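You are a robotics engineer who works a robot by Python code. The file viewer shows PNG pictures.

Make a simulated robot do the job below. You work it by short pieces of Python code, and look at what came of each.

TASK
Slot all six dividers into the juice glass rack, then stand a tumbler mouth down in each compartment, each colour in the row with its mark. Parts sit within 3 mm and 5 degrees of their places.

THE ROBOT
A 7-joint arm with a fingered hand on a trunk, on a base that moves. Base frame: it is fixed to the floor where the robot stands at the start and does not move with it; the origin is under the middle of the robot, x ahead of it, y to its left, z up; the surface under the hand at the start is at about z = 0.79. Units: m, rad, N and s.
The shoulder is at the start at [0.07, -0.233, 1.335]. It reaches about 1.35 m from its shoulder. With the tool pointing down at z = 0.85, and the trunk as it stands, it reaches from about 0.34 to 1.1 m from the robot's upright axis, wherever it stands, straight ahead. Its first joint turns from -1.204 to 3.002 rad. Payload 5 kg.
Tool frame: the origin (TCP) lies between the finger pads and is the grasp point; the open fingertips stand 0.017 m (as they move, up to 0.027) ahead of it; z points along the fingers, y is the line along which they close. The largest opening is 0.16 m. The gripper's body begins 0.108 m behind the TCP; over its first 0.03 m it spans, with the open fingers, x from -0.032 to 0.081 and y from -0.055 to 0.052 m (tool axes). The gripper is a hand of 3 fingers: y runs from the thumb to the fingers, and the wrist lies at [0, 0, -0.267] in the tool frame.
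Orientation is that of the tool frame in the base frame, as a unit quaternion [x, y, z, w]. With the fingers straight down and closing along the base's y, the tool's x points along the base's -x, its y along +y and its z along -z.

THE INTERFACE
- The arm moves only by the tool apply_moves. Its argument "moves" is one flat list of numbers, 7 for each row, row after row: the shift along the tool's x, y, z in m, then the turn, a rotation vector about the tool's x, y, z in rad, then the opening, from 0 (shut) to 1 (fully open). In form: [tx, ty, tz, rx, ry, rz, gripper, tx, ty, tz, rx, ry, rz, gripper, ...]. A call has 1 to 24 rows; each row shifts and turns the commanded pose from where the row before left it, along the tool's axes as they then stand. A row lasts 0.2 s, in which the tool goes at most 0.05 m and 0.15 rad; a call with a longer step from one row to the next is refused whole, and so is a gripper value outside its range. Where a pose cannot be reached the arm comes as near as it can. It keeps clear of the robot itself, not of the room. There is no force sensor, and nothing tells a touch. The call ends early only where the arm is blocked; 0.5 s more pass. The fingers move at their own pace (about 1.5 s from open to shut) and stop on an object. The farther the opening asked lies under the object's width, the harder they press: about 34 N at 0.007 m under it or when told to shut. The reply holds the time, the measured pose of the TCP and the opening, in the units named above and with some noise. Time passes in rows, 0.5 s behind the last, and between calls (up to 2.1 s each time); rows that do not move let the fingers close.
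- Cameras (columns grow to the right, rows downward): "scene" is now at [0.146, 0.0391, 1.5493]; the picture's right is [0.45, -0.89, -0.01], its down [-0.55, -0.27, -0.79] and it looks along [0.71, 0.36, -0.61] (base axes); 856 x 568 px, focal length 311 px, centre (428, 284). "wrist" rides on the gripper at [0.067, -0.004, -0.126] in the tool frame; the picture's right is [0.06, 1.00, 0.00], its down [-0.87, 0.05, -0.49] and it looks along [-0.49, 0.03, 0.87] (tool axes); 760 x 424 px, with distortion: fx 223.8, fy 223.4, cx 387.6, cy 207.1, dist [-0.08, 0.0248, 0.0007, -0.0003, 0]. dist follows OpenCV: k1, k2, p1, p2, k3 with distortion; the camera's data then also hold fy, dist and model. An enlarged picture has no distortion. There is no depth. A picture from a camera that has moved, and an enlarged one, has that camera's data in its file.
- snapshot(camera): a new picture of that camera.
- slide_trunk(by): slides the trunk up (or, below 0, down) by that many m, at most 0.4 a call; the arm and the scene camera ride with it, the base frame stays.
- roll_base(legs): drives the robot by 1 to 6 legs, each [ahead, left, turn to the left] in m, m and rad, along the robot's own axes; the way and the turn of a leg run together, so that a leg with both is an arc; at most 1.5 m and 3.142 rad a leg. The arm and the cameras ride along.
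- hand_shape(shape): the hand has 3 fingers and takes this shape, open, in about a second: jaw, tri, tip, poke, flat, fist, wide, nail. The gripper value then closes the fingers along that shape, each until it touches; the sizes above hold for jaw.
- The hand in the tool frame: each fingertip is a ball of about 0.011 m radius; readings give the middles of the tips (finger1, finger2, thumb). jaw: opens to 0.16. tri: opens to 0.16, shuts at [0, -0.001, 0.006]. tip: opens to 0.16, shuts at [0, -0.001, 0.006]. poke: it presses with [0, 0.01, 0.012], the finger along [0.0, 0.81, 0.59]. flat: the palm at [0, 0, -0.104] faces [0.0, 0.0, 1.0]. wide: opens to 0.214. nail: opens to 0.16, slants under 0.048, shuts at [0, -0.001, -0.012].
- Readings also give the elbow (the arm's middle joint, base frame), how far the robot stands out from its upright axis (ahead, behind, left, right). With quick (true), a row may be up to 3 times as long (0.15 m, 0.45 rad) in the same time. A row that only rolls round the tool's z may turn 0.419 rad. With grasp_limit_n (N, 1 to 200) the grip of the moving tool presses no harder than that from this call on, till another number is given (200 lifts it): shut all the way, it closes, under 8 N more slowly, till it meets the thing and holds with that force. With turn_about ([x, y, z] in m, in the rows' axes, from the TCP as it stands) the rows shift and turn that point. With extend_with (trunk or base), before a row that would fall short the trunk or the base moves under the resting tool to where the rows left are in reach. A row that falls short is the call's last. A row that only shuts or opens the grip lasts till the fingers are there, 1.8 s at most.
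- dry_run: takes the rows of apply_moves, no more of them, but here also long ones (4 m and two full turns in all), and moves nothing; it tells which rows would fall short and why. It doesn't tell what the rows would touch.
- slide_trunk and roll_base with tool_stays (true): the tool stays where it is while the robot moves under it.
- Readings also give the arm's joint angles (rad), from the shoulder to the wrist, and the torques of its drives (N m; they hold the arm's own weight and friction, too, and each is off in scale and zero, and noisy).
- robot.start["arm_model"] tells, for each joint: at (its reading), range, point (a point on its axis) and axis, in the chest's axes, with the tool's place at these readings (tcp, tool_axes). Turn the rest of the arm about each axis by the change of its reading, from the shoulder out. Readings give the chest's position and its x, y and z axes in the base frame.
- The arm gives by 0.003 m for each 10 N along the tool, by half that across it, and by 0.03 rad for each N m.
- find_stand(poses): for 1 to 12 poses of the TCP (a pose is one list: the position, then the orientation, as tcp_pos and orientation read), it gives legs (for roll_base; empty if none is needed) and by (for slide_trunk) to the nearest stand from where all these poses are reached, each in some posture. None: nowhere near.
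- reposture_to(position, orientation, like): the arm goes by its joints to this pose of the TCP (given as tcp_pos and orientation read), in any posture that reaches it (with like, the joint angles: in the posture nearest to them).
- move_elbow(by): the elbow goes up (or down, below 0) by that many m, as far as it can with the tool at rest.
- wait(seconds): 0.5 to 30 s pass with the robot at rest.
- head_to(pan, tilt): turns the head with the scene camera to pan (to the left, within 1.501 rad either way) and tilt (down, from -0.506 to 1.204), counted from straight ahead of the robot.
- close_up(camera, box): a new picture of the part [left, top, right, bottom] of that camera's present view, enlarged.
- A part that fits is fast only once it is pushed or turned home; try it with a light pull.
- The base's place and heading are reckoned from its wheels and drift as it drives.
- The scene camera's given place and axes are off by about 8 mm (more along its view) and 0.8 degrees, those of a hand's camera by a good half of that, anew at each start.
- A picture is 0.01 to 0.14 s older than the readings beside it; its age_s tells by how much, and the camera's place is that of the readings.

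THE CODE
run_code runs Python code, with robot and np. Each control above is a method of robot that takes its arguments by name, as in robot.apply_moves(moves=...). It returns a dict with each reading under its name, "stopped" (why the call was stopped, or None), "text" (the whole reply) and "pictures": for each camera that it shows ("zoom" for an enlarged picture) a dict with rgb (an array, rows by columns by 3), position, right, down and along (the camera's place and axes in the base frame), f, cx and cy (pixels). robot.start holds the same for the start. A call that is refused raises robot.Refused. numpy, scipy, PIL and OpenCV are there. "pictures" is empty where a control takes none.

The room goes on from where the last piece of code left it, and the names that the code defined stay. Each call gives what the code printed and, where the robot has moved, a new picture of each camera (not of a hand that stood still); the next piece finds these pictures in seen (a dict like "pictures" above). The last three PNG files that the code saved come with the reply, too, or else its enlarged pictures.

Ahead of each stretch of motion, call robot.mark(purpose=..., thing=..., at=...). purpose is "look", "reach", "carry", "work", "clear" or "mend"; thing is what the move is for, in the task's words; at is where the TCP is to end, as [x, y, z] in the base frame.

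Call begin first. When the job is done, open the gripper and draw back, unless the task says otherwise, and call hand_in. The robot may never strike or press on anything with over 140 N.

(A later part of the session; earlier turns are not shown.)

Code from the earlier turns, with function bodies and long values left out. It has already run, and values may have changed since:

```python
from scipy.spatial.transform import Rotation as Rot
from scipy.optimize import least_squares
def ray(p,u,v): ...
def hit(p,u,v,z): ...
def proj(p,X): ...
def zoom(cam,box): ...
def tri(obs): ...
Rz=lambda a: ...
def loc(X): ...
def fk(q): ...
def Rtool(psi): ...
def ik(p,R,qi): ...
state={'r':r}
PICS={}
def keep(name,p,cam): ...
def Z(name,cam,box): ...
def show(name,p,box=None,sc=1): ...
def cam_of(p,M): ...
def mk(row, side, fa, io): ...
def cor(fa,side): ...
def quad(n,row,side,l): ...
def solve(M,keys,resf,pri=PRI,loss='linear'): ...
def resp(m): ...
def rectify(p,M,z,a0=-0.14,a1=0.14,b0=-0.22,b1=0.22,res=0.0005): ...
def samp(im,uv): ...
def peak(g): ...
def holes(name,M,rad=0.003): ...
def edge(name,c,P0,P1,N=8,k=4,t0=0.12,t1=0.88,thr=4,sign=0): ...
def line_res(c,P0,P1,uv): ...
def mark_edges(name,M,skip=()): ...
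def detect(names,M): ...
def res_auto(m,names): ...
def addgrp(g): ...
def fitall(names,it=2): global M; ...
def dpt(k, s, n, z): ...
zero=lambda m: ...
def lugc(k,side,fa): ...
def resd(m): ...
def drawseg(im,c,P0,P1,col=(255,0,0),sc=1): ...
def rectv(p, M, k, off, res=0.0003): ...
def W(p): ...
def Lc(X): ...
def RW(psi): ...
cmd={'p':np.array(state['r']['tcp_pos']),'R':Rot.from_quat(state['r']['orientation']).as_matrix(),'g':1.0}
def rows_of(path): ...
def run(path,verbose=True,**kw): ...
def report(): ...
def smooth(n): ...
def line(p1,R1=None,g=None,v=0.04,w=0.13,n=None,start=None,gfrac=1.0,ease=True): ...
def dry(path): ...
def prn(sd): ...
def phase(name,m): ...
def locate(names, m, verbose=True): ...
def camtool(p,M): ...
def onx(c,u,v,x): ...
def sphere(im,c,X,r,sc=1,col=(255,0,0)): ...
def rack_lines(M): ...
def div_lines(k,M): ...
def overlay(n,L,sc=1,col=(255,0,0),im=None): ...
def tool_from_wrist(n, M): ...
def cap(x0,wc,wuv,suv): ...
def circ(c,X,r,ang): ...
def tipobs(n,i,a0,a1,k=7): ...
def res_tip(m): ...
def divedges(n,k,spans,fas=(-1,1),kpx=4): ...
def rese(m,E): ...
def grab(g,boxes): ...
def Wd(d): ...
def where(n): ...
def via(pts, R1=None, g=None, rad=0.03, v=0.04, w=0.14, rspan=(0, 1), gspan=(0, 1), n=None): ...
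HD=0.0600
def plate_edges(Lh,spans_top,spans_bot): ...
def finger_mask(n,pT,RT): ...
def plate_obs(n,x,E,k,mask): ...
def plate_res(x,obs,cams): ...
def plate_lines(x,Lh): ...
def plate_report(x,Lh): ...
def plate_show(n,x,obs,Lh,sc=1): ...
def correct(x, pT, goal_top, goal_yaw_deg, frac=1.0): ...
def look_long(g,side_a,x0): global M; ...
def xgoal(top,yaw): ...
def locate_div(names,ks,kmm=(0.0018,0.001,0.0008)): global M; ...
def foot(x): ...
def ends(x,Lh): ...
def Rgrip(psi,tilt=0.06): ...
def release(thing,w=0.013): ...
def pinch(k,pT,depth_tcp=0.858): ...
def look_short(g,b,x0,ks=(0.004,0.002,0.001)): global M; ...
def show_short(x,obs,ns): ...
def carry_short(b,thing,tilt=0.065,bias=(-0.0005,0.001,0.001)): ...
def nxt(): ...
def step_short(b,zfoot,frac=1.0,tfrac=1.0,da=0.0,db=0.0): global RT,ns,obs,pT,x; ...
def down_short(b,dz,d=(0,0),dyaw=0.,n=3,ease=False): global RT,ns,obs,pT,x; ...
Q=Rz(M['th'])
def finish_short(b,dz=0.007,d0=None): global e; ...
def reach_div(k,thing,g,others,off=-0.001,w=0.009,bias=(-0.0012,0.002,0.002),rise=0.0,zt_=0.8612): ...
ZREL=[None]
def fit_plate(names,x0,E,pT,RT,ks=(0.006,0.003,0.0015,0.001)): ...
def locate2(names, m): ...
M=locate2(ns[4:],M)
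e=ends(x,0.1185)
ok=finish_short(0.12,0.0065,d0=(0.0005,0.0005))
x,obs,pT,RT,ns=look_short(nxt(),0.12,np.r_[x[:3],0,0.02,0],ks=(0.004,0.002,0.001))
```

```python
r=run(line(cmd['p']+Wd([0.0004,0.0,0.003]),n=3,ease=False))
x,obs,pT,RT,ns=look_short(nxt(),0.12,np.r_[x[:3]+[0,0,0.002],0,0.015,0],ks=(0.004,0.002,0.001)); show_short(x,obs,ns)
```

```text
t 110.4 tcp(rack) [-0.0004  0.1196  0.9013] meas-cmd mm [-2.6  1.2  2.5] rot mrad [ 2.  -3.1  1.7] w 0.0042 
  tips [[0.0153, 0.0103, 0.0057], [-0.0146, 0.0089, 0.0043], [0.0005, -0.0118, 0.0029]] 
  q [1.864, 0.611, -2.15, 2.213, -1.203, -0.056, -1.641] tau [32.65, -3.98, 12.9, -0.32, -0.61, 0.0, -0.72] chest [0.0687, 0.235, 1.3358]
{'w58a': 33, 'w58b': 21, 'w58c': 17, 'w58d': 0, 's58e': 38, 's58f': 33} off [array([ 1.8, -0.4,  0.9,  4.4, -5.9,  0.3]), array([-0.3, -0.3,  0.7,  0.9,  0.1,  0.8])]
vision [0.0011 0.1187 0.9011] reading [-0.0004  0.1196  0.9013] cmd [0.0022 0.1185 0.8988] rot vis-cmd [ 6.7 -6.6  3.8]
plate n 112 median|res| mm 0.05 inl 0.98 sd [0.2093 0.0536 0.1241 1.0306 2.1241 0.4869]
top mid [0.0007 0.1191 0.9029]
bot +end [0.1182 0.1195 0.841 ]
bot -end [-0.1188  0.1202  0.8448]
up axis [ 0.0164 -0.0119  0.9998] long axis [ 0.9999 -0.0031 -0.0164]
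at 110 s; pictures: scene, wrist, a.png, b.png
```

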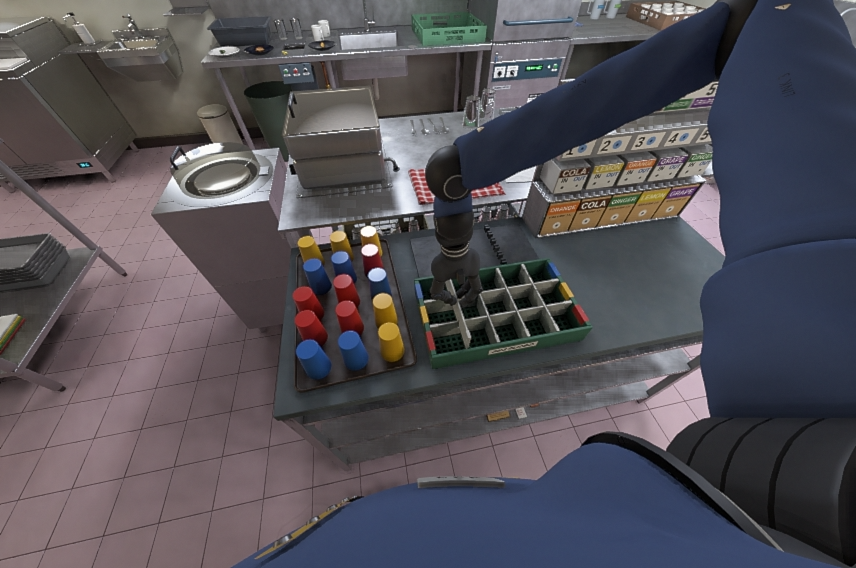

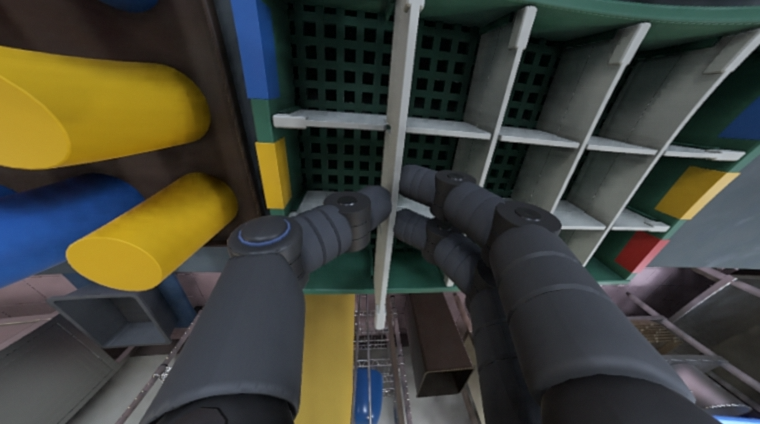

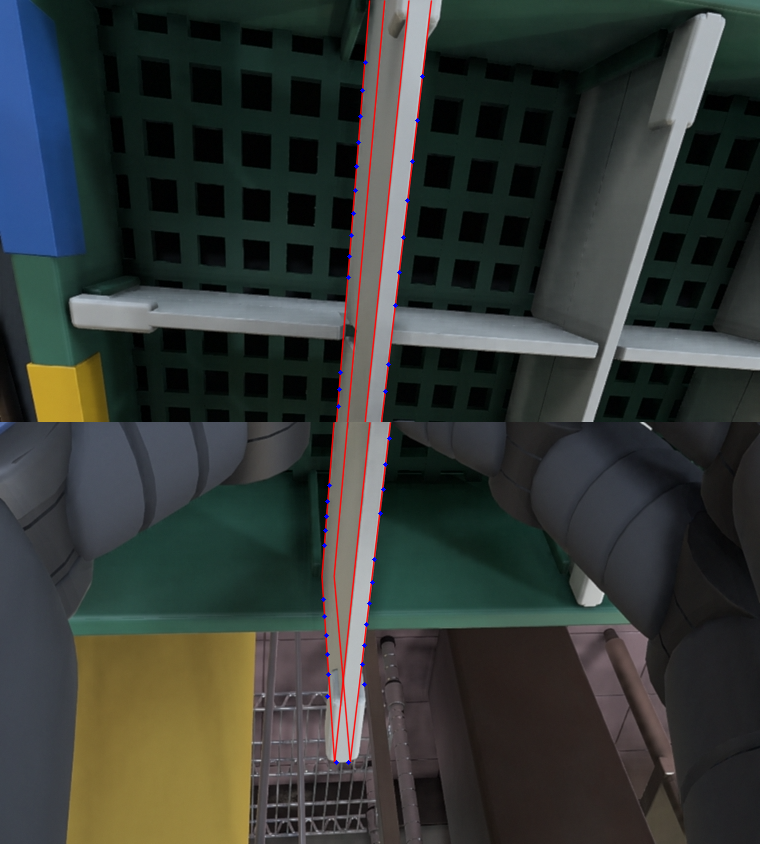

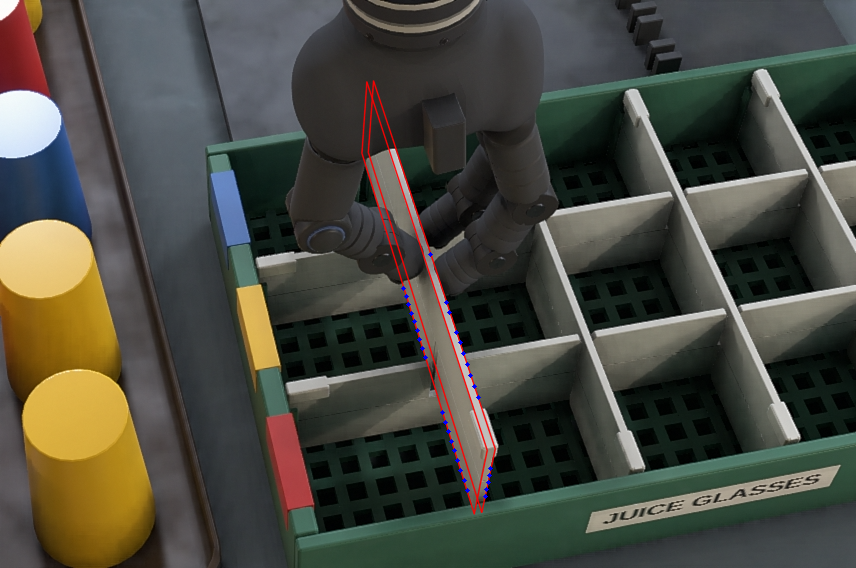

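```python
robot.mark(purpose='carry',thing='fourth short divider',at=[float(v) for v in W([0,0.12,0.857])])
dR=Rot.from_rotvec([0,-0.013,0]).as_matrix(); f=foot(x); rel=ZREL[0]
pnew=f+[0.0,0.0,-0.005]+dR@(pT-f)
r=run(line(cmd['p']+Q@(pnew-pT),Q@dR@Q.T@cmd['R'],n=3,ease=False))
x,obs,pT,RT,ns=look_short(nxt(),0.12,np.r_[x[:3]+[0,0,-0.005],0,0.008,0],ks=(0.004,0.002,0.001)); e=ends(x,0.1185)
if e[:,2].max()<0.8425:
    f=foot(x); pitch0=x[4]; e=down_short(0.12,f[2]-0.822,d=(-f[0]*0.6,(0.1201-x[1])*0.6),n=3)
    if pT[2]+rel-HD<0.826 and abs(x[4]-pitch0)<0.025:
        e=down_short(0.12,pT[2]+rel-0.8591+0.002,n=4,ease=True); print('top by hand',pT[2]+rel)
show('a',PICS[ns[5]]); show('b',np.vstack([PICS[ns[0]]['rgb'],PICS[ns[3]]['rgb']]))
```

```text
t 111.4 tcp(rack) [0.0021 0.1195 0.8952] meas-cmd mm [0.6 1.  1.4] rot mrad [0.7 2.  2. ] w 0.0047 
  tips [[0.0147, 0.0102, 0.0048], [-0.0146, 0.0089, 0.0043], [-0.0005, -0.011, 0.0023]] 
  q [1.857, 0.609, -2.152, 2.215, -1.201, -0.072, -1.637] tau [32.77, -3.71, 14.05, -1.08, -0.55, -0.35, -0.73] chest [0.0685, 0.2349, 1.3358]
{'w59a': 39, 'w59b': 14, 'w59c': 12, 'w59d': 0, 's59e': 36, 's59f': 32} off [array([ 2.5, -0.3,  0.1,  2.4, -5.3, -1.2]), array([ 0. , -0.1,  0.7,  0.6,  0.5,  0.6])]
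vision [0.0009 0.1189 0.8963] reading [0.0021 0.1195 0.8952] cmd [0.0015 0.1185 0.8938] rot vis-cmd [ 5.1 -0.5  3.4]
plate n 109 median|res| mm 0.05 inl 0.98 sd [0.2457 0.0522 0.1209 1.0052 2.2052 0.4919]
top mid [0.0004 0.1192 0.8981]
bot +end [0.1192 0.1194 0.8386]
bot -end [-0.1178  0.1195  0.8377]
up axis [-0.0038 -0.0044  1.    ] long axis [ 1.     -0.0005  0.0038]
{'w60a': 26, 'w60b': 11, 'w60c': 18, 'w60d': 3, 's60e': 26, 's60f': 18} off [array([ 1.7, -0.9,  0.6,  3.7, -2.9,  1.6]), array([0.4, 0. , 0.8, 0.5, 0.9, 0.5])]
vision [0.0002 0.1189 0.8803] reading [-0.0006  0.1201  0.8794] cmd [0.0011 0.119  0.8777] rot vis-cmd [5.1 1.4 4.6]
plate n 55 median|res| mm 0.12 inl 0.93 sd [0.391  0.0626 0.1222 2.341  2.8534 0.7454]
top mid [-0.0005  0.1193  0.8821]
bot +end [0.1183 0.1194 0.8226]
bot -end [-0.1187  0.1196  0.8216]
up axis [-0.0041 -0.0038  1.    ] long axis [ 1.     -0.0009  0.0041]
  tau [32.73, -4.26, 13.53, -0.26, -0.54, 0.24, -0.66] tips [[0.0147, 0.0102, 0.0048], [-0.0146, 0.0089, 0.0043], [-0.0005, -0.011, 0.0023]]
{'w61a': 20, 'w61b': 13, 'w61c': 10, 'w61d': 1, 's61e': 16, 's61f': 12} off [array([ 1.7, -1.4,  1.7,  3.5, -2.3,  1.4]), array([ 0.1, -0.2,  0.5,  0.7,  0.5,  0.6])]
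vision [0.     0.1197 0.8572] reading [0.0002 0.1204 0.8565] cmd [0.0011 0.119  0.8527] rot vis-cmd [ 3.7 -0.   4.4]
plate n 56 median|res| mm 0.08 inl 0.89 sd [ 3.3115  0.0625  0.1225  2.3093 18.2109  3.1337]
top mid [0.0054 0.1198 0.859 ]
bot +end [0.1221 0.1149 0.7957]
bot -end [-0.1148  0.1167  0.8025]
up axis [0.0292 0.0666 0.9974] long axis [ 0.9996 -0.0075 -0.0288]
  tau [31.25, -2.29, 11.97, 0.14, -0.09, -0.05, -0.59] tips [[0.0147, 0.0102, 0.0048], [-0.0146, 0.0089, 0.0043], [-0.0005, -0.011, 0.0023]]
top by hand 0.8589847287211354
at 114 s; pictures: scene, wrist, a.png, b.png
```

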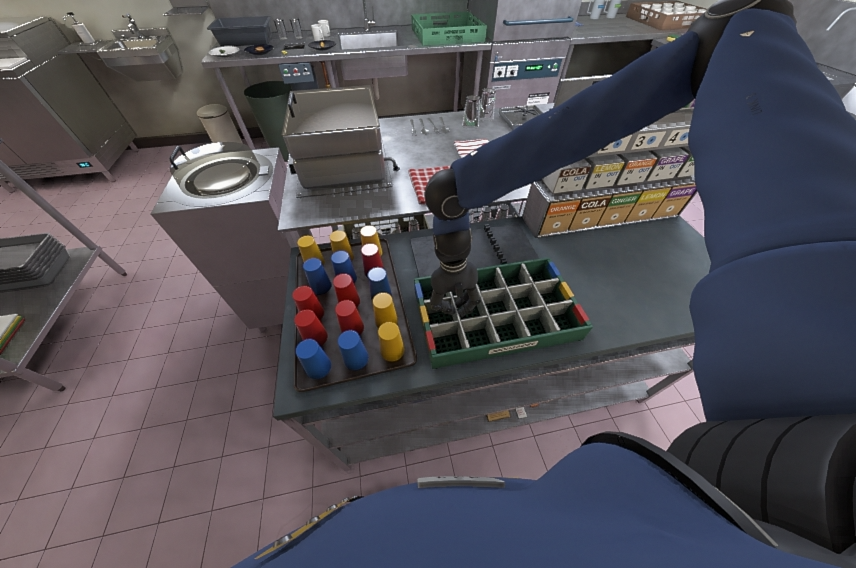

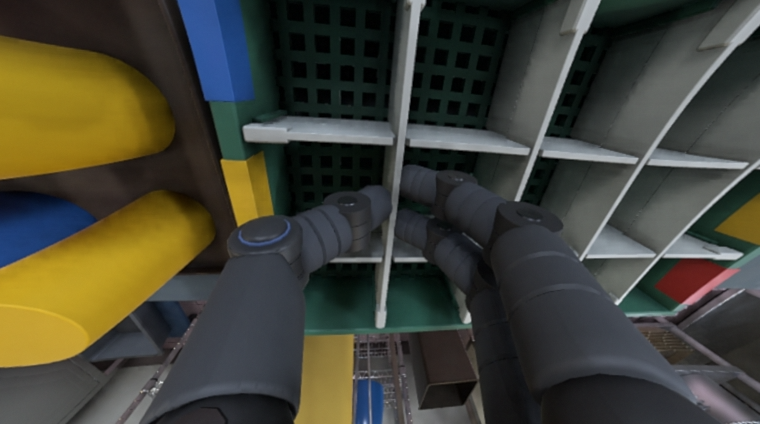

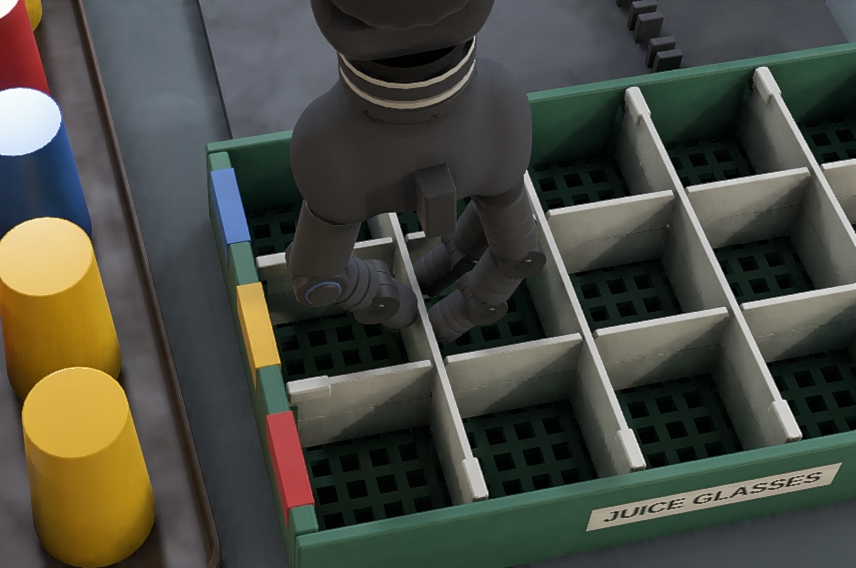

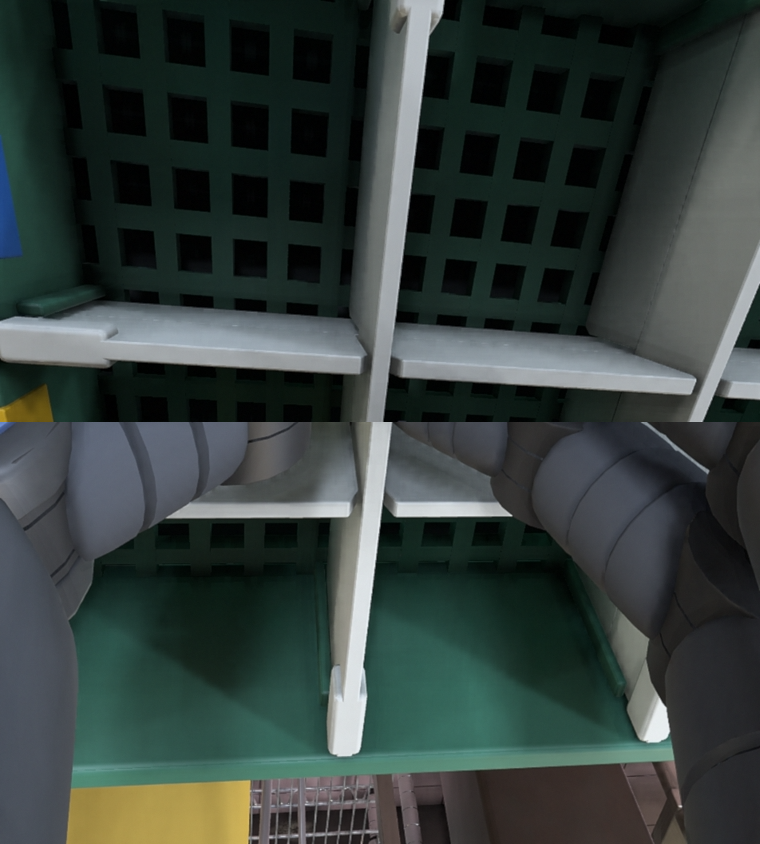

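```python
ZREL[0]=None
for n,b in [('s61t',[280,215,430,315]),('s61u',[280,290,430,390])]:
    p=Z(n,'scene',b); p['grp']='gs61'
PICS['w1']['grp']='gw1'; PICS['s0t']['grp']='gs0'
tops0=[('Y',411,64),('Y',503,69),('Y',597,73),('B',394,128),('B',481,126),('R',574,126),('R',330,198),('R',454,191),('B',561,198),('R',303,265),('R',424,269),('Y',540,276),('B',266,349),('B',388,359),('Y',514,368)]
c=cam_of(PICS['s0t'],M)
TB=[dict(col=col,p=hit(c,u,v,0.90)[:2]) for col,u,v in tops0]
TG=dict(zt=0.90,zb=0.795,rt=0.026,rb=0.033)
def tum_obs(n,TB,TG,kmm):
    p=PICS[n]; c=cam_of(p,M); out=[]
    for i,t in enumerate(TB):
        C=np.r_[t['p'],TG['zt']]; dep=(C-c['position'])@c['along']
        if dep<0.05: continue
        k=int(np.ceil(kmm*c['f']/dep))+1; ang=np.radians(np.arange(0,361,15))
        P_=C+TG['rt']*np.stack([np.cos(ang),np.sin(ang),0*ang],1)
        uv=sum([list(edge(n,c,A,B,N=1,k=k,t0=.5,t1=.5,thr=3)) for A,B in zip(P_[:-1],P_[1:])],[])
        if uv: out.append((n,i,'top',np.array(uv)))
    return out
def tum_res(obs,TB,TG,cams,rays):
    out=[]
    for (n,i,kind,uv),d in zip(obs,rays):
        c=cams[n]; z=TG['zt'] if kind=='top' else TG['zb']; r_=TG['rt'] if kind=='top' else TG['rb']
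        X=c['position']+d*((z-c['position'][2])/d[:,2])[:,None]; out.append((np.linalg.norm(X[:,:2]-TB[i]['p'],axis=1)-r_)*1000)
    return np.concatenate(out)
def fit_tum(names,ks=(0.006,0.004,0.002,0.0015)):
    cams={n:cam_of(PICS[n],M) for n in names}
    for k in ks:
        obs=sum([tum_obs(n,TB,TG,k) for n in names],[]); rays=[np.array([ray(cams[n],*u) for u in uv]) for n,_,_,uv in obs]
        def f(v):
            tb=[dict(p=v[2+2*i:4+2*i]) for i in range(len(TB))]; return tum_res(obs,tb,dict(TG,zt=v[0],rt=v[1]),cams,rays)
        s=least_squares(f,np.r_[TG['zt'],TG['rt'],np.concatenate([t['p'] for t in TB])],loss='cauchy',f_scale=k*300,x_scale=0.001)
        TG.update(zt=s.x[0],rt=s.x[1]); [t.update(p=s.x[2+2*i:4+2*i].copy()) for i,t in enumerate(TB)]
    print('median res',np.median(np.abs(s.fun)),TG)
TG['zt']=0.896
for t,(col,u,v) in zip(TB,tops0): t['p']=hit(c,u,v,TG['zt'])[:2]
fit_tum(['s0t','s61t','s61u','w1'])
for i,t in enumerate(TB): print(i,t['col'],t['p'])
def cone_lines(p,zb,zt,rb,rt):
    ang=np.radians(np.arange(0,361,15)); L=[]
    for z,r_ in((zb,rb),(zt,rt)):
        P_=np.stack([p[0]+r_*np.cos(ang),p[1]+r_*np.sin(ang),0*ang+z],1); L+=list(zip(P_[:-1],P_[1:]))
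    return L
TG.update(zb=0.792,rb=0.033)
L=sum([cone_lines(t['p'],TG['zb'],TG['zt'],TG['rb'],TG['rt']) for t in TB],[])
show('a',overlay('s61t',L)); show('b',overlay('s61u',L)); show('c',overlay('w1',L,3)[:900,1200:2100])
```

```text
median res 0.22074831624755742 {'zt': np.float64(0.8959362845561951), 'zb': 0.795, 'rt': np.float64(0.02482775782312157), 'rb': 0.033}
0 Y [0.3104 0.5138]
1 Y [0.3149 0.4181]
2 Y [0.3196 0.3223]
3 B [0.2066 0.492 ]
4 B [0.2215 0.4134]
5 R [0.2349 0.3252]
6 R [0.105  0.5144]
7 R [0.1277 0.4087]
8 B [0.1324 0.313 ]
9 R [0.0239 0.5041]
10 R [0.034  0.4042]
11 Y [0.0387 0.3085]
12 B [-0.0644  0.4951]
13 B [-0.0597  0.3995]
14 Y [-0.055   0.3039]
at 114 s; pictures: a.png, b.png, c.png
```

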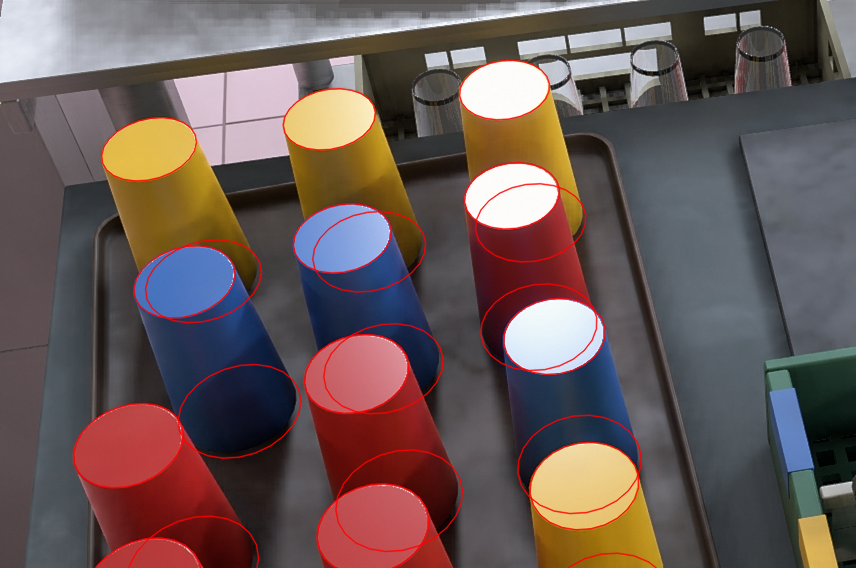

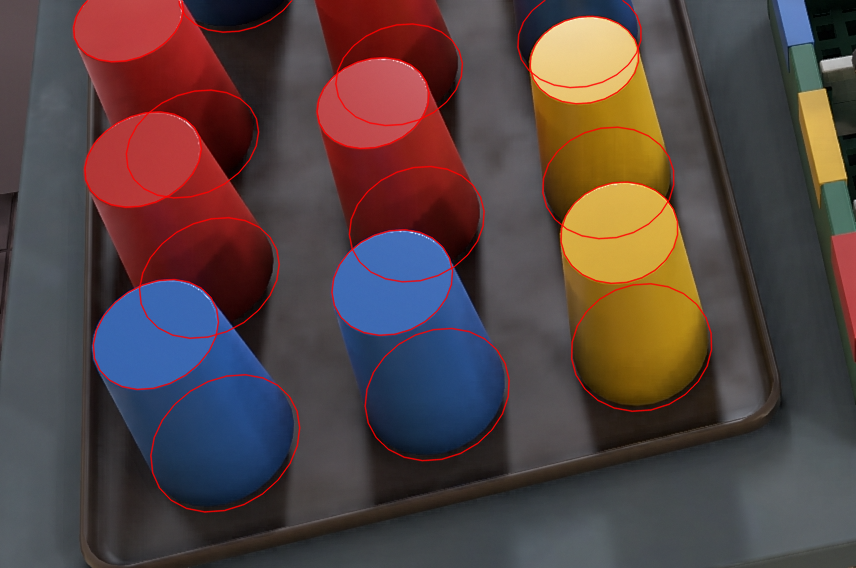

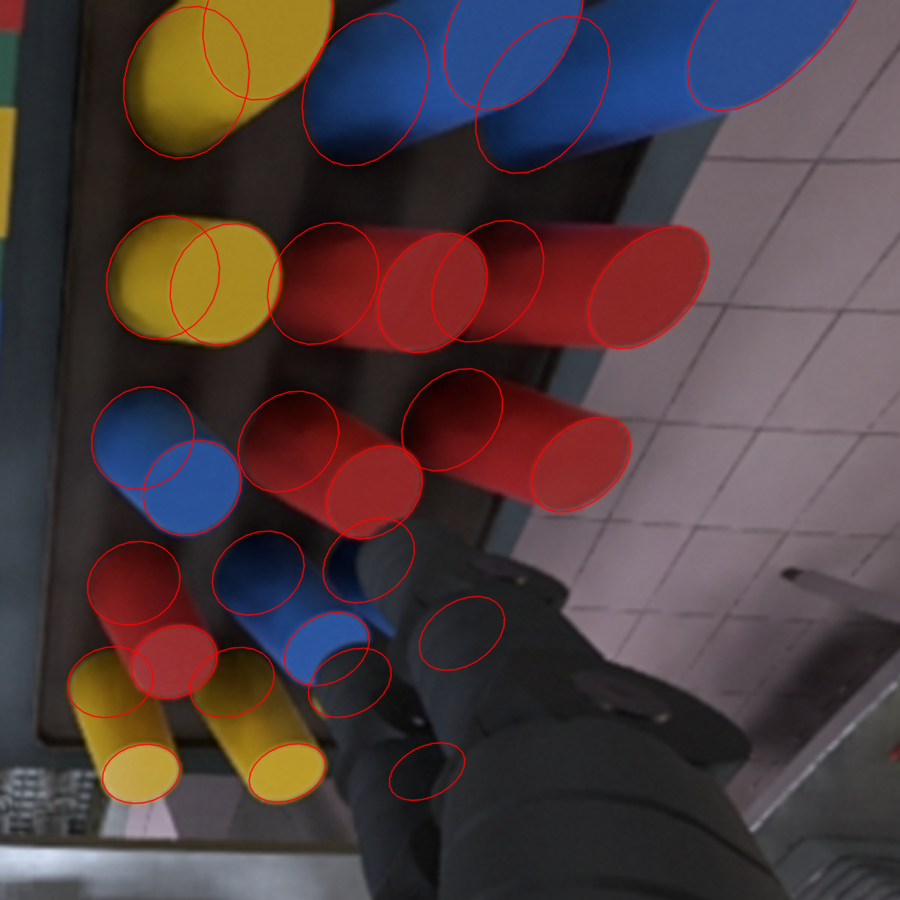

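```python
obs_=[]
for n,ids in [('s61u',[12,13,14]),('s0t',[12,13,14]),('w1',[8,11,14,5]),('w0c',[8,5])]:
    c=cam_of(PICS[n],M)
    for i in ids:
        p=TB[i]['p']; a0=np.arctan2(*(c['position'][:2]-p)[::-1]); ang=a0+np.radians(np.arange(-65,66,10))
        P_=np.stack([p[0]+0.032*np.cos(ang),p[1]+0.032*np.sin(ang),0*ang+0.793],1)
        uv=sum([list(edge(n,c,A,B,N=1,k=int(np.ceil(0.003*c['f']/((A-c['position'])@c['along']))),t0=.5,t1=.5,thr=2)) for A,B in zip(P_[:-1],P_[1:])],[])
        if uv: obs_.append((n,i,'bot',np.array(uv)))
cams={n:cam_of(PICS[n],M) for n in {o[0] for o in obs_}}; rays=[np.array([ray(cams[n],*u) for u in uv]) for n,_,_,uv in obs_]
s=least_squares(lambda v:tum_res(obs_,TB,dict(TG,zb=v[0],rb=v[1]),cams,rays),[0.793,0.032],loss='cauchy',f_scale=0.5,x_scale=0.001)
print(s.x,np.median(np.abs(s.fun)),len(s.fun)); TG.update(zb=s.x[0],rb=s.x[1]); TH=TG['zt']-TG['zb']; print('height',TH)
def hand_balls(w):
    S=[]
    for x_ in(-0.015,0.015):
        t=np.array([x_,w/2+0.0104,0.006]); j=t+[0,0.0195,-0.019]; k=j+[0,0.016,-0.039]
        S+=[(t+(j-t)*s,0.0107) for s in np.linspace(0,1,5)]+[(j+(k-j)*s,0.012) for s in np.linspace(0.25,1,4)]
    t=np.array([0,-w/2-0.0118,0.0056]); j=t+[0,-0.012,-0.0245]; k=j+[0,-0.026,-0.032]
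    S+=[(t+(j-t)*s,0.012) for s in np.linspace(0,1,5)]+[(j+(k-j)*s,0.014) for s in np.linspace(0.25,1,4)]
    return S
def clearance(p,ztcp,psi,w,others,ztop):
    R=Rtool(np.radians(psi)); best=1
    for X,r_ in hand_balls(w):
        X=np.r_[p,ztcp]+R@X
        for q in others:
            rr=0.025+0.068*max(ztop-X[2],0); dr=np.linalg.norm(X[:2]-q)-rr; dz=X[2]-ztop
            best=min(best,(np.hypot(max(dr,0),dz) if dz>0 else dr)-r_)
    return best
order={'B':[12,13,8,3,4],'Y':[14,11,0,1,2],'R':[9,10,6,7,5]}
ROW={'B':0.0805,'Y':0.,'R':-0.0805}; COLS=[-0.1605,-0.08,0.,0.08,0.1605]
PLAN=[(order[c][j],c,np.array([ROW[c],COLS[j]])) for j in range(5) for c in 'BYR']
left=list(range(15)); placed=[]
for i,c,g in PLAN:
    left.remove(i); oth=[TB[k]['p'] for k in left]
    print(i,c,g,'tray',{psi:round(1000*clearance(TB[i]['p'],0.884,psi,0.068,oth,0.896)) for psi in(-150,-135,-120)},'rack',round(1000*clearance(g,0.89,-135,0.062,placed,0.902)))
    placed.append(g)
```

```text
[0.7964 0.032 ] 0.17778116458005977 149
height 0.09952271072711893
12 B [ 0.0805 -0.1605] tray {-150: 14, -135: 28, -120: 17} rack 1000
14 Y [ 0.     -0.1605] tray {-150: 0, -135: 14, -120: 18} rack 20
9 R [-0.0805 -0.1605] tray {-150: 15, -135: 27, -120: 14} rack 20
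13 B [ 0.0805 -0.08  ] tray {-150: 36, -135: 30, -120: 18} rack 20
11 Y [ 0.   -0.08] tray {-150: 0, -135: 14, -120: 18} rack 17
10 R [-0.0805 -0.08  ] tray {-150: 36, -135: 30, -120: 18} rack 17
8 B [0.0805 0.    ] tray {-150: 0, -135: 14, -120: 28} rack 20
0 Y [0. 0.] tray {-150: 14, -135: 28, -120: 22} rack 17
6 R [-0.0805  0.    ] tray {-150: 16, -135: 25, -120: 12} rack 17
3 B [0.0805 0.08  ] tray {-150: -3, -135: 9, -120: 23} rack 20
1 Y [0.   0.08] tray {-150: 14, -135: 19, -120: 3} rack 17
7 R [-0.0805  0.08  ] tray {-150: 41, -135: 33, -120: 18} rack 17
4 B [0.0805 0.1605] tray {-150: 5, -135: 18, -120: 32} rack 20
2 Y [0.     0.1605] tray {-150: 20, -135: 7, -120: -8} rack 17
5 R [-0.0805  0.1605] tray {-150: 1000, -135: 1000, -120: 1000} rack 17
at 114 s; pictures: none, as the robot has not moved
```

```python
release('fourth short divider')
i,c,g=PLAN[0]; p=TB[i]['p']
robot.mark(purpose='reach',thing='blue tumbler',at=[float(v) for v in W([p[0],p[1],0.884])])
p0=cmd['p'].copy(); top=0.965; tg=W([p[0]+0.001,p[1]-0.001,0.93])
path=via([np.r_[p0[:2],top],np.r_[tg[:2],top],tg],R1=RW(-135),g=0.070/0.16,rad=[0.06,0.03],v=0.045,w=0.148,rspan=(0.07,1.0),gspan=(0.12,0.7))
print(len(path)); dry(path); r=run(path)
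ns=grab(nxt(),[('wrist',[250,100,540,280]),('scene',[280,280,430,380]),('scene',[410,255,600,381])])
show('a',PICS[ns[0]]); show('b',PICS[ns[2]])
```

```text
23
every row is in reach
fingertips at the last pose, as now bent (base frame): [[0.473, 0.572, 0.926], [0.487, 0.599, 0.926], [0.506, 0.573, 0.928]]
t 120.0 tcp(rack) [-0.0654  0.4953  0.9321] meas-cmd mm [-2.   1.2  2.1] rot mrad [-4.4  1.   1.8] w 0.0696 
  tips [[0.0141, 0.0456, 0.0055], [-0.0151, 0.0449, 0.0056], [0.0003, -0.0476, 0.0047]] 
  q [1.812, -0.005, -1.902, 2.007, -1.173, 0.084, 1.203] tau [33.61, 4.97, 14.35, -1.95, -0.21, 0.07, -0.75] chest [0.068, 0.2378, 1.3348]
at 120 s; pictures: scene, wrist, a.png, b.png
```

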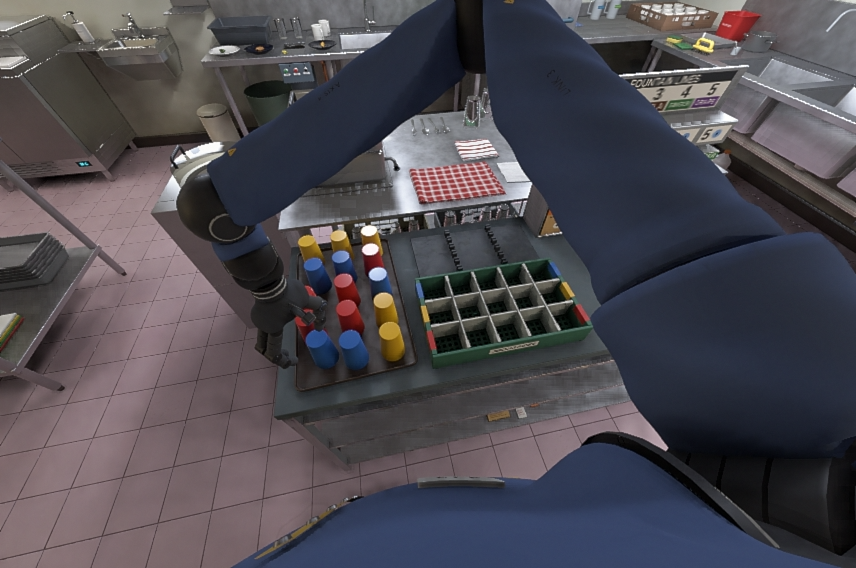

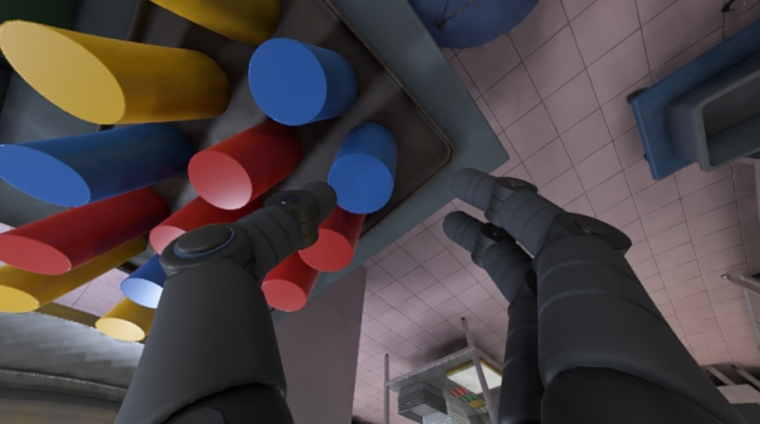

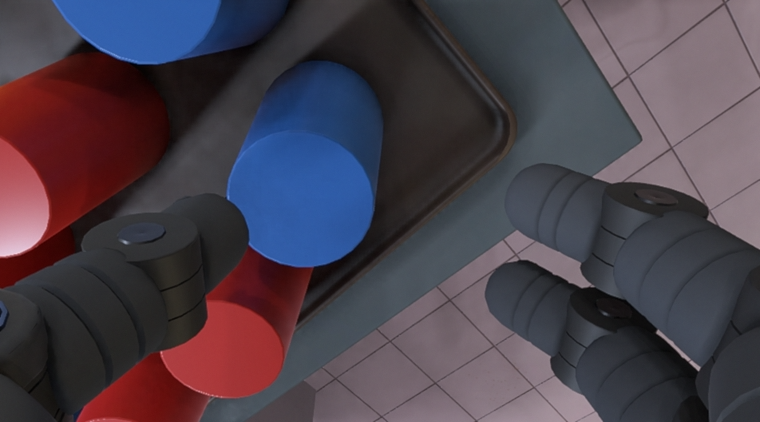

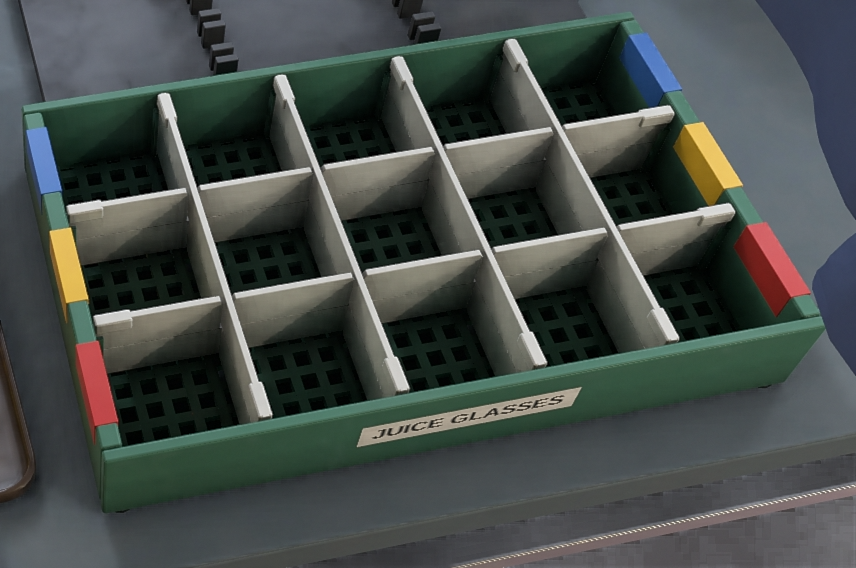

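```python
L=sum([cone_lines(t['p'],TG['zb'],TG['zt'],TG['rb'],TG['rt']) for t in TB],[])
g=nxt(); n2=grab(g,[('scene',[280,215,430,315]),('scene',[265,290,425,397]),('scene',[410,255,600,381])])
M,_=locate([n2[2]],M)
show('a',overlay(n2[0],L)); show('b',overlay(n2[1],L)); keep('wtmp',seen['wrist'],'wrist'); show('c',overlay('wtmp',L,2))
print(state['r']['text'])
print(np.round([np.r_[Lc(p),g_] for p,R,g_ in path],3))
```

```text
gs63 phase [0.0003 0.0001] {'s63c': (21, 27, np.float64(0.248))} off [0.1212 0.1018 0.3575 0.2826 0.2956 0.3954]
time: 120.0
tcp_pos: [0.4922, 0.5792, 0.9321]
orientation: [-0.529, 0.848, -0.002, -0.001]
gripper_width: 0.0696
shape: jaw
fingertips: [[0.0141, 0.0456, 0.0055], [-0.0151, 0.0449, 0.0056], [0.0003, -0.0476, 0.0047]]
joint angles: [1.812, -0.005, -1.902, 2.007, -1.173, 0.084, 1.203]
joint torques: [33.61, 4.97, 14.35, -1.95, -0.21, 0.07, -0.75]
elbow: [0.7096, 0.2527, 1.456]
joints allow a turn about the tool's z of: [1.745, -4.363]
trunk travel left (down, up): [-0.725, 0.215]
robot x, y, heading: [0.06, 0.2382, 0.325]
stands out: [0.713, 0.28, 0.28, 0.311]
chest position: [0.068, 0.2378, 1.3348]
chest axes: [[0.9465, 0.3228, -0.0046], [-0.3228, 0.9465, 0.001], [0.0046, 0.0005, 1.0]]
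head pan, tilt: [-0.202, 0.88]
[[ 0.001  0.119  0.864  0.081]
 [ 0.001  0.119  0.877  0.081]
 [ 0.001  0.119  0.892  0.081]
 [ 0.001  0.119  0.91   0.081]
 [ 0.     0.123  0.931  0.103]
 [-0.001  0.134  0.95   0.131]
 [-0.005  0.154  0.962  0.161]
 [-0.009  0.18   0.965  0.194]
 [-0.014  0.206  0.965  0.227]
 [-0.019  0.233  0.965  0.262]
 [-0.023  0.261  0.965  0.297]
 [-0.028  0.289  0.965  0.332]
 [-0.033  0.317  0.965  0.368]
 [-0.038  0.344  0.965  0.402]
 [-0.042  0.371  0.965  0.436]
 [-0.047  0.396  0.965  0.438]
 [-0.051  0.42   0.965  0.438]
 [-0.055  0.442  0.965  0.438]
 [-0.058  0.463  0.965  0.438]
 [-0.061  0.48   0.962  0.438]
 [-0.063  0.491  0.951  0.438]
 [-0.063  0.494  0.939  0.438]
 [-0.063  0.494  0.93   0.438]]
at 120 s; pictures: a.png, b.png, c.png
```

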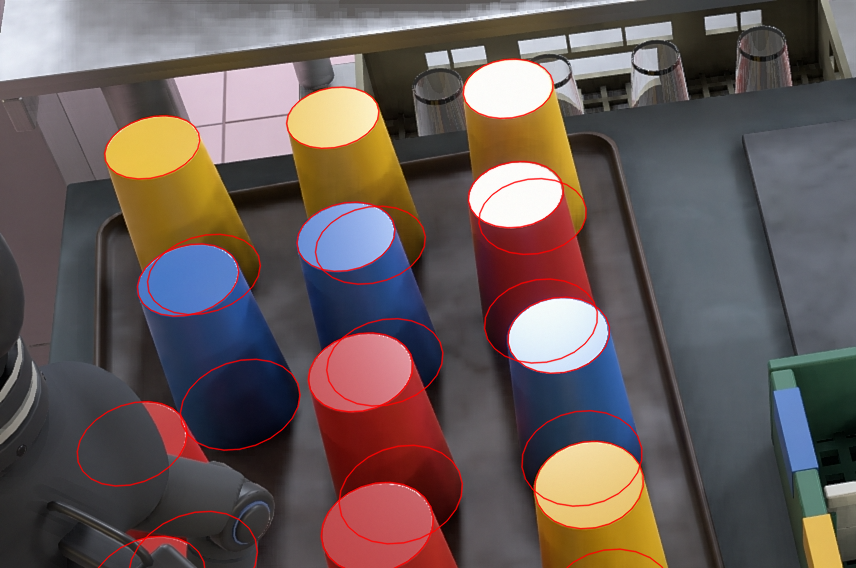

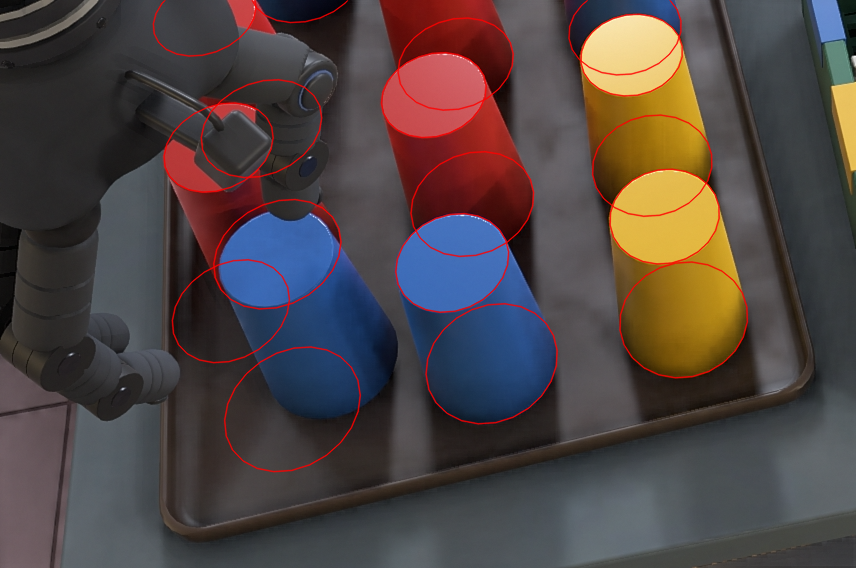

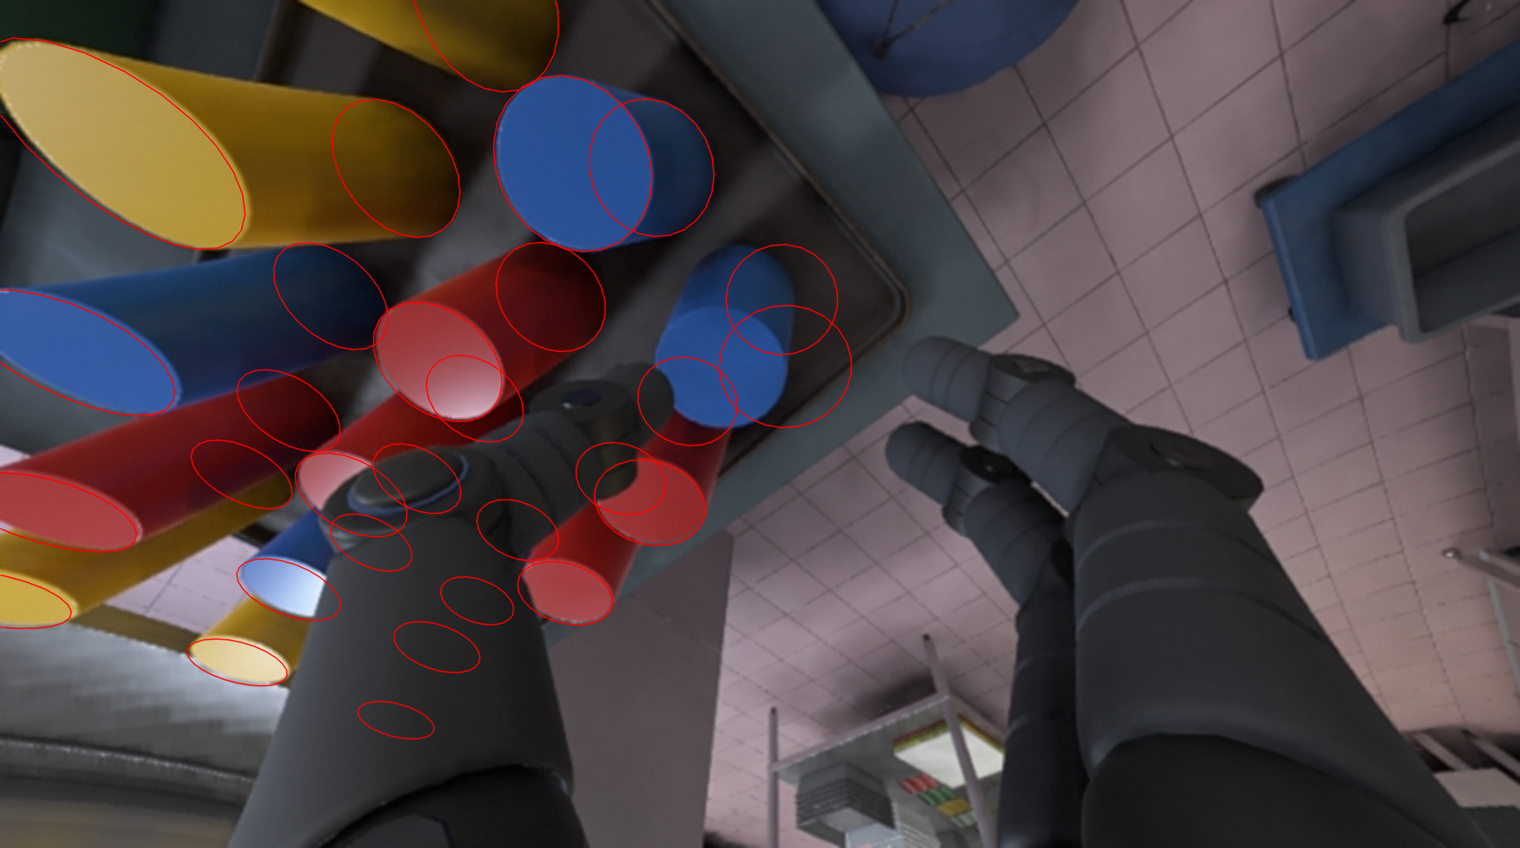

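```python
def colmask(px,col):
    R_,G_,B_=px[...,0],px[...,1],px[...,2]
    return {'R':(R_>1.45*G_)&(R_>1.4*B_)&(R_>45),'Y':(R_>1.35*B_)&(G_>1.2*B_)&(R_>=G_)&(R_>60),'B':(B_>1.35*R_)&(B_>1.15*G_)&(B_>45)}[col]
def ring_score(n,c,p,z,r_,mask=None):
    ang=np.radians(np.arange(0,360,8)); d=np.stack([np.cos(ang),np.sin(ang),0*ang],1); C=np.r_[p,z]; im=PICS[n]['rgb']; H,Wd_=im.shape[:2]
    ui=proj(c,C+d*(r_-0.0012)); uo=proj(c,C+d*(r_+0.0012))
    ok=(uo.min(1)>1)&(uo[:,0]<Wd_-2)&(uo[:,1]<H-2)&(ui.min(1)>1)&(ui[:,0]<Wd_-2)&(ui[:,1]<H-2)
    a=im[np.clip(ui[:,1].round().astype(int),0,H-1),np.clip(ui[:,0].round().astype(int),0,Wd_-1)].astype(float)
    b=im[np.clip(uo[:,1].round().astype(int),0,H-1),np.clip(uo[:,0].round().astype(int),0,Wd_-1)].astype(float)
    return (np.minimum(np.linalg.norm(a-b,axis=1),25)*ok).mean()
def find_top(names,p0,z,search=0.035,verbose=True):
    cams={n:cam_of(PICS[n],M) for n in names}; p=np.array(p0,float)
    if search:
        gr=np.arange(-search,search+1e-6,0.0016)
        sc=[(sum(ring_score(n,cams[n],p+[da,db],z,0.025) for n in names)-30*np.hypot(da,db),da,db) for da in gr for db in gr]
        best=max(sc); p=p+best[1:]
    for k in(0.002,0.0012):
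        tb=[dict(p=p)]; tg=dict(TG,zt=z); obs=sum([tum_obs(n,tb,tg,k) for n in names],[]); rays=[np.array([ray(cams[n],*u) for u in uv]) for n,_,_,uv in obs]
        s=least_squares(lambda v:tum_res(obs,[dict(p=v)],tg,cams,rays),p,loss='cauchy',f_scale=0.3,x_scale=0.001); p=s.x
    q=(np.abs(s.fun)<0.6).sum()
    if verbose: print('top at',p,'moved mm',np.round(1000*(p-p0),1),'inliers',q,'/',len(s.fun))
    return p,q
def wgrp_prior(n):
    # the wrist camera's place as the readings give it, with its usual offset
    return tool_from_wrist(n,M)
pw,_=find_top([ns[0]],TB[12]['p'],TG['zt']); ps,_=find_top([n2[1]],TB[12]['p'],TG['zt'])
pT,RT=where(ns[0])
TB[12]['p']=ps
oth=[TB[k]['p'] for k in range(15) if k!=12]
print({psi:round(1000*clearance(ps,0.884,psi,0.070,oth,0.896)) for psi in(-150,-135,-120)})
L=cone_lines(pw,TG['zb'],TG['zt'],TG['rb'],TG['rt']); show('a',overlay(ns[0],L)); show('b',overlay(n2[1],cone_lines(ps,TG['zb'],TG['zt'],TG['rb'],TG['rt'])))
c=camtool(PICS[ns[0]],M); print('thumb distal',onx(c,141,233,0.0122),'f1 distal',onx(c,655,193,0.026),'f2',onx(c,608,304,-0.004))
```

```text
top at [-0.046   0.4794] moved mm [ 18.4 -15.6] inliers 19 / 21
top at [-0.0413  0.4763] moved mm [ 23.1 -18.8] inliers 20 / 21
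vision [-0.0648  0.4946  0.9319] reading [-0.0654  0.4953  0.9321] cmd [-0.0634  0.4941  0.93  ] rot vis-cmd [-3.   2.7  3.6]
{-150: 11, -135: 6, -120: 10}
thumb distal [ 0.0122 -0.0537 -0.0189] f1 distal [ 0.026   0.0617 -0.0131] f2 [-0.004   0.0594 -0.0142]
at 120 s; pictures: a.png, b.png
```

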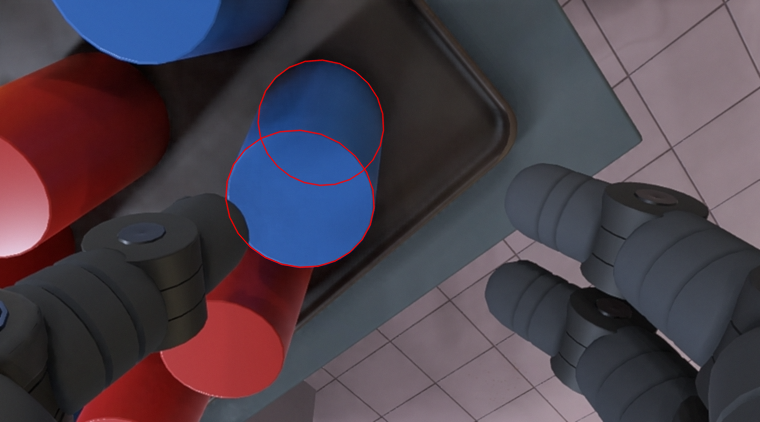

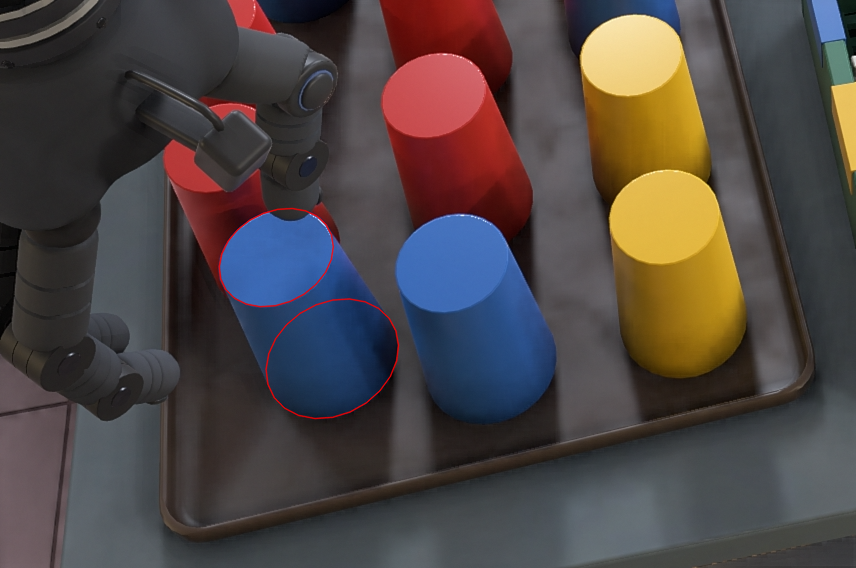

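```python
print('scene, right after the move'); find_top([ns[1]],TB[12]['p'],TG['zt'],search=0.012)
n3=grab(nxt(),[('wrist',[250,100,540,280]),('scene',[265,290,425,397])])
print('wrist now'); pw,_=find_top([n3[0]],TB[12]['p'],TG['zt'],search=0.012)
print('scene now'); ps,_=find_top([n3[1]],TB[12]['p'],TG['zt'],search=0.012)
for n in (ns[0],ns[1],n2[1],n3[0],n3[1]): print(n,PICS[n]['age_s'],PICS[n]['position'])
show('a',np.vstack([PICS[ns[0]]['rgb'],PICS[n3[0]]['rgb']]))
```

```text
scene, right after the move
top at [-0.0413  0.4756] moved mm [-0.  -0.6] inliers 19 / 20
wrist now
top at [-0.046   0.4794] moved mm [-4.7  3.1] inliers 19 / 21
scene now
top at [-0.0413  0.4757] moved mm [-0.  -0.5] inliers 21 / 21
w62a 0.044 [0.4672 0.5168 1.0577]
s62b 0.024 [0.202  0.2654 1.5275]
s63b 0.024 [0.202  0.2654 1.5275]
w64a 0.044 [0.4672 0.5168 1.0577]
s64b 0.024 [0.202  0.2654 1.5275]
at 120 s; pictures: a.png
```

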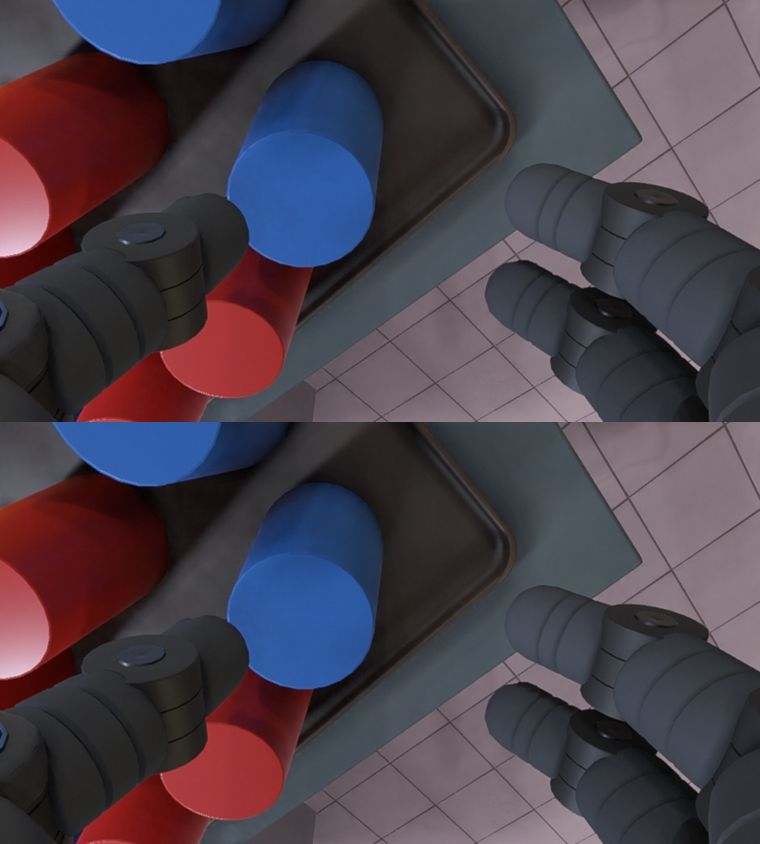

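```python
r=robot.wait(seconds=1.0); state['r']=r; report()
n3=grab(nxt(),[('wrist',[230,60,540,280]),('scene',[265,290,425,397])])
print('wrist now'); pw,_=find_top([n3[0]],TB[12]['p'],TG['zt'],search=0.035)
print('scene now'); ps,_=find_top([n3[1]],TB[12]['p'],TG['zt'],search=0.035)
L=sum([cone_lines(t['p'],TG['zb'],TG['zt'],TG['rb'],TG['rt']) for t in TB],[])
show('a',overlay(n3[0],L)); show('b',overlay(n3[1],L))
```

```text
t 121.2 tcp(rack) [-0.0653  0.4952  0.9326] meas-cmd mm [-1.8  1.1  2.6] rot mrad [-0.5  1.9  3.5] w 0.0696 
  tips [[0.0141, 0.0456, 0.0055], [-0.0151, 0.0449, 0.0056], [0.0003, -0.0476, 0.0047]] 
  q [1.813, -0.005, -1.902, 2.007, -1.173, 0.082, 1.201] tau [34.05, 4.7, 14.61, -1.26, -0.08, 0.23, -0.66] chest [0.068, 0.2376, 1.3348]
wrist now
top at [-0.0417  0.4761] moved mm [-0.4 -0.2] inliers 20 / 21
scene now
top at [-0.0413  0.4757] moved mm [ 0.  -0.6] inliers 21 / 21
at 121 s; pictures: scene, wrist, a.png, b.png
```

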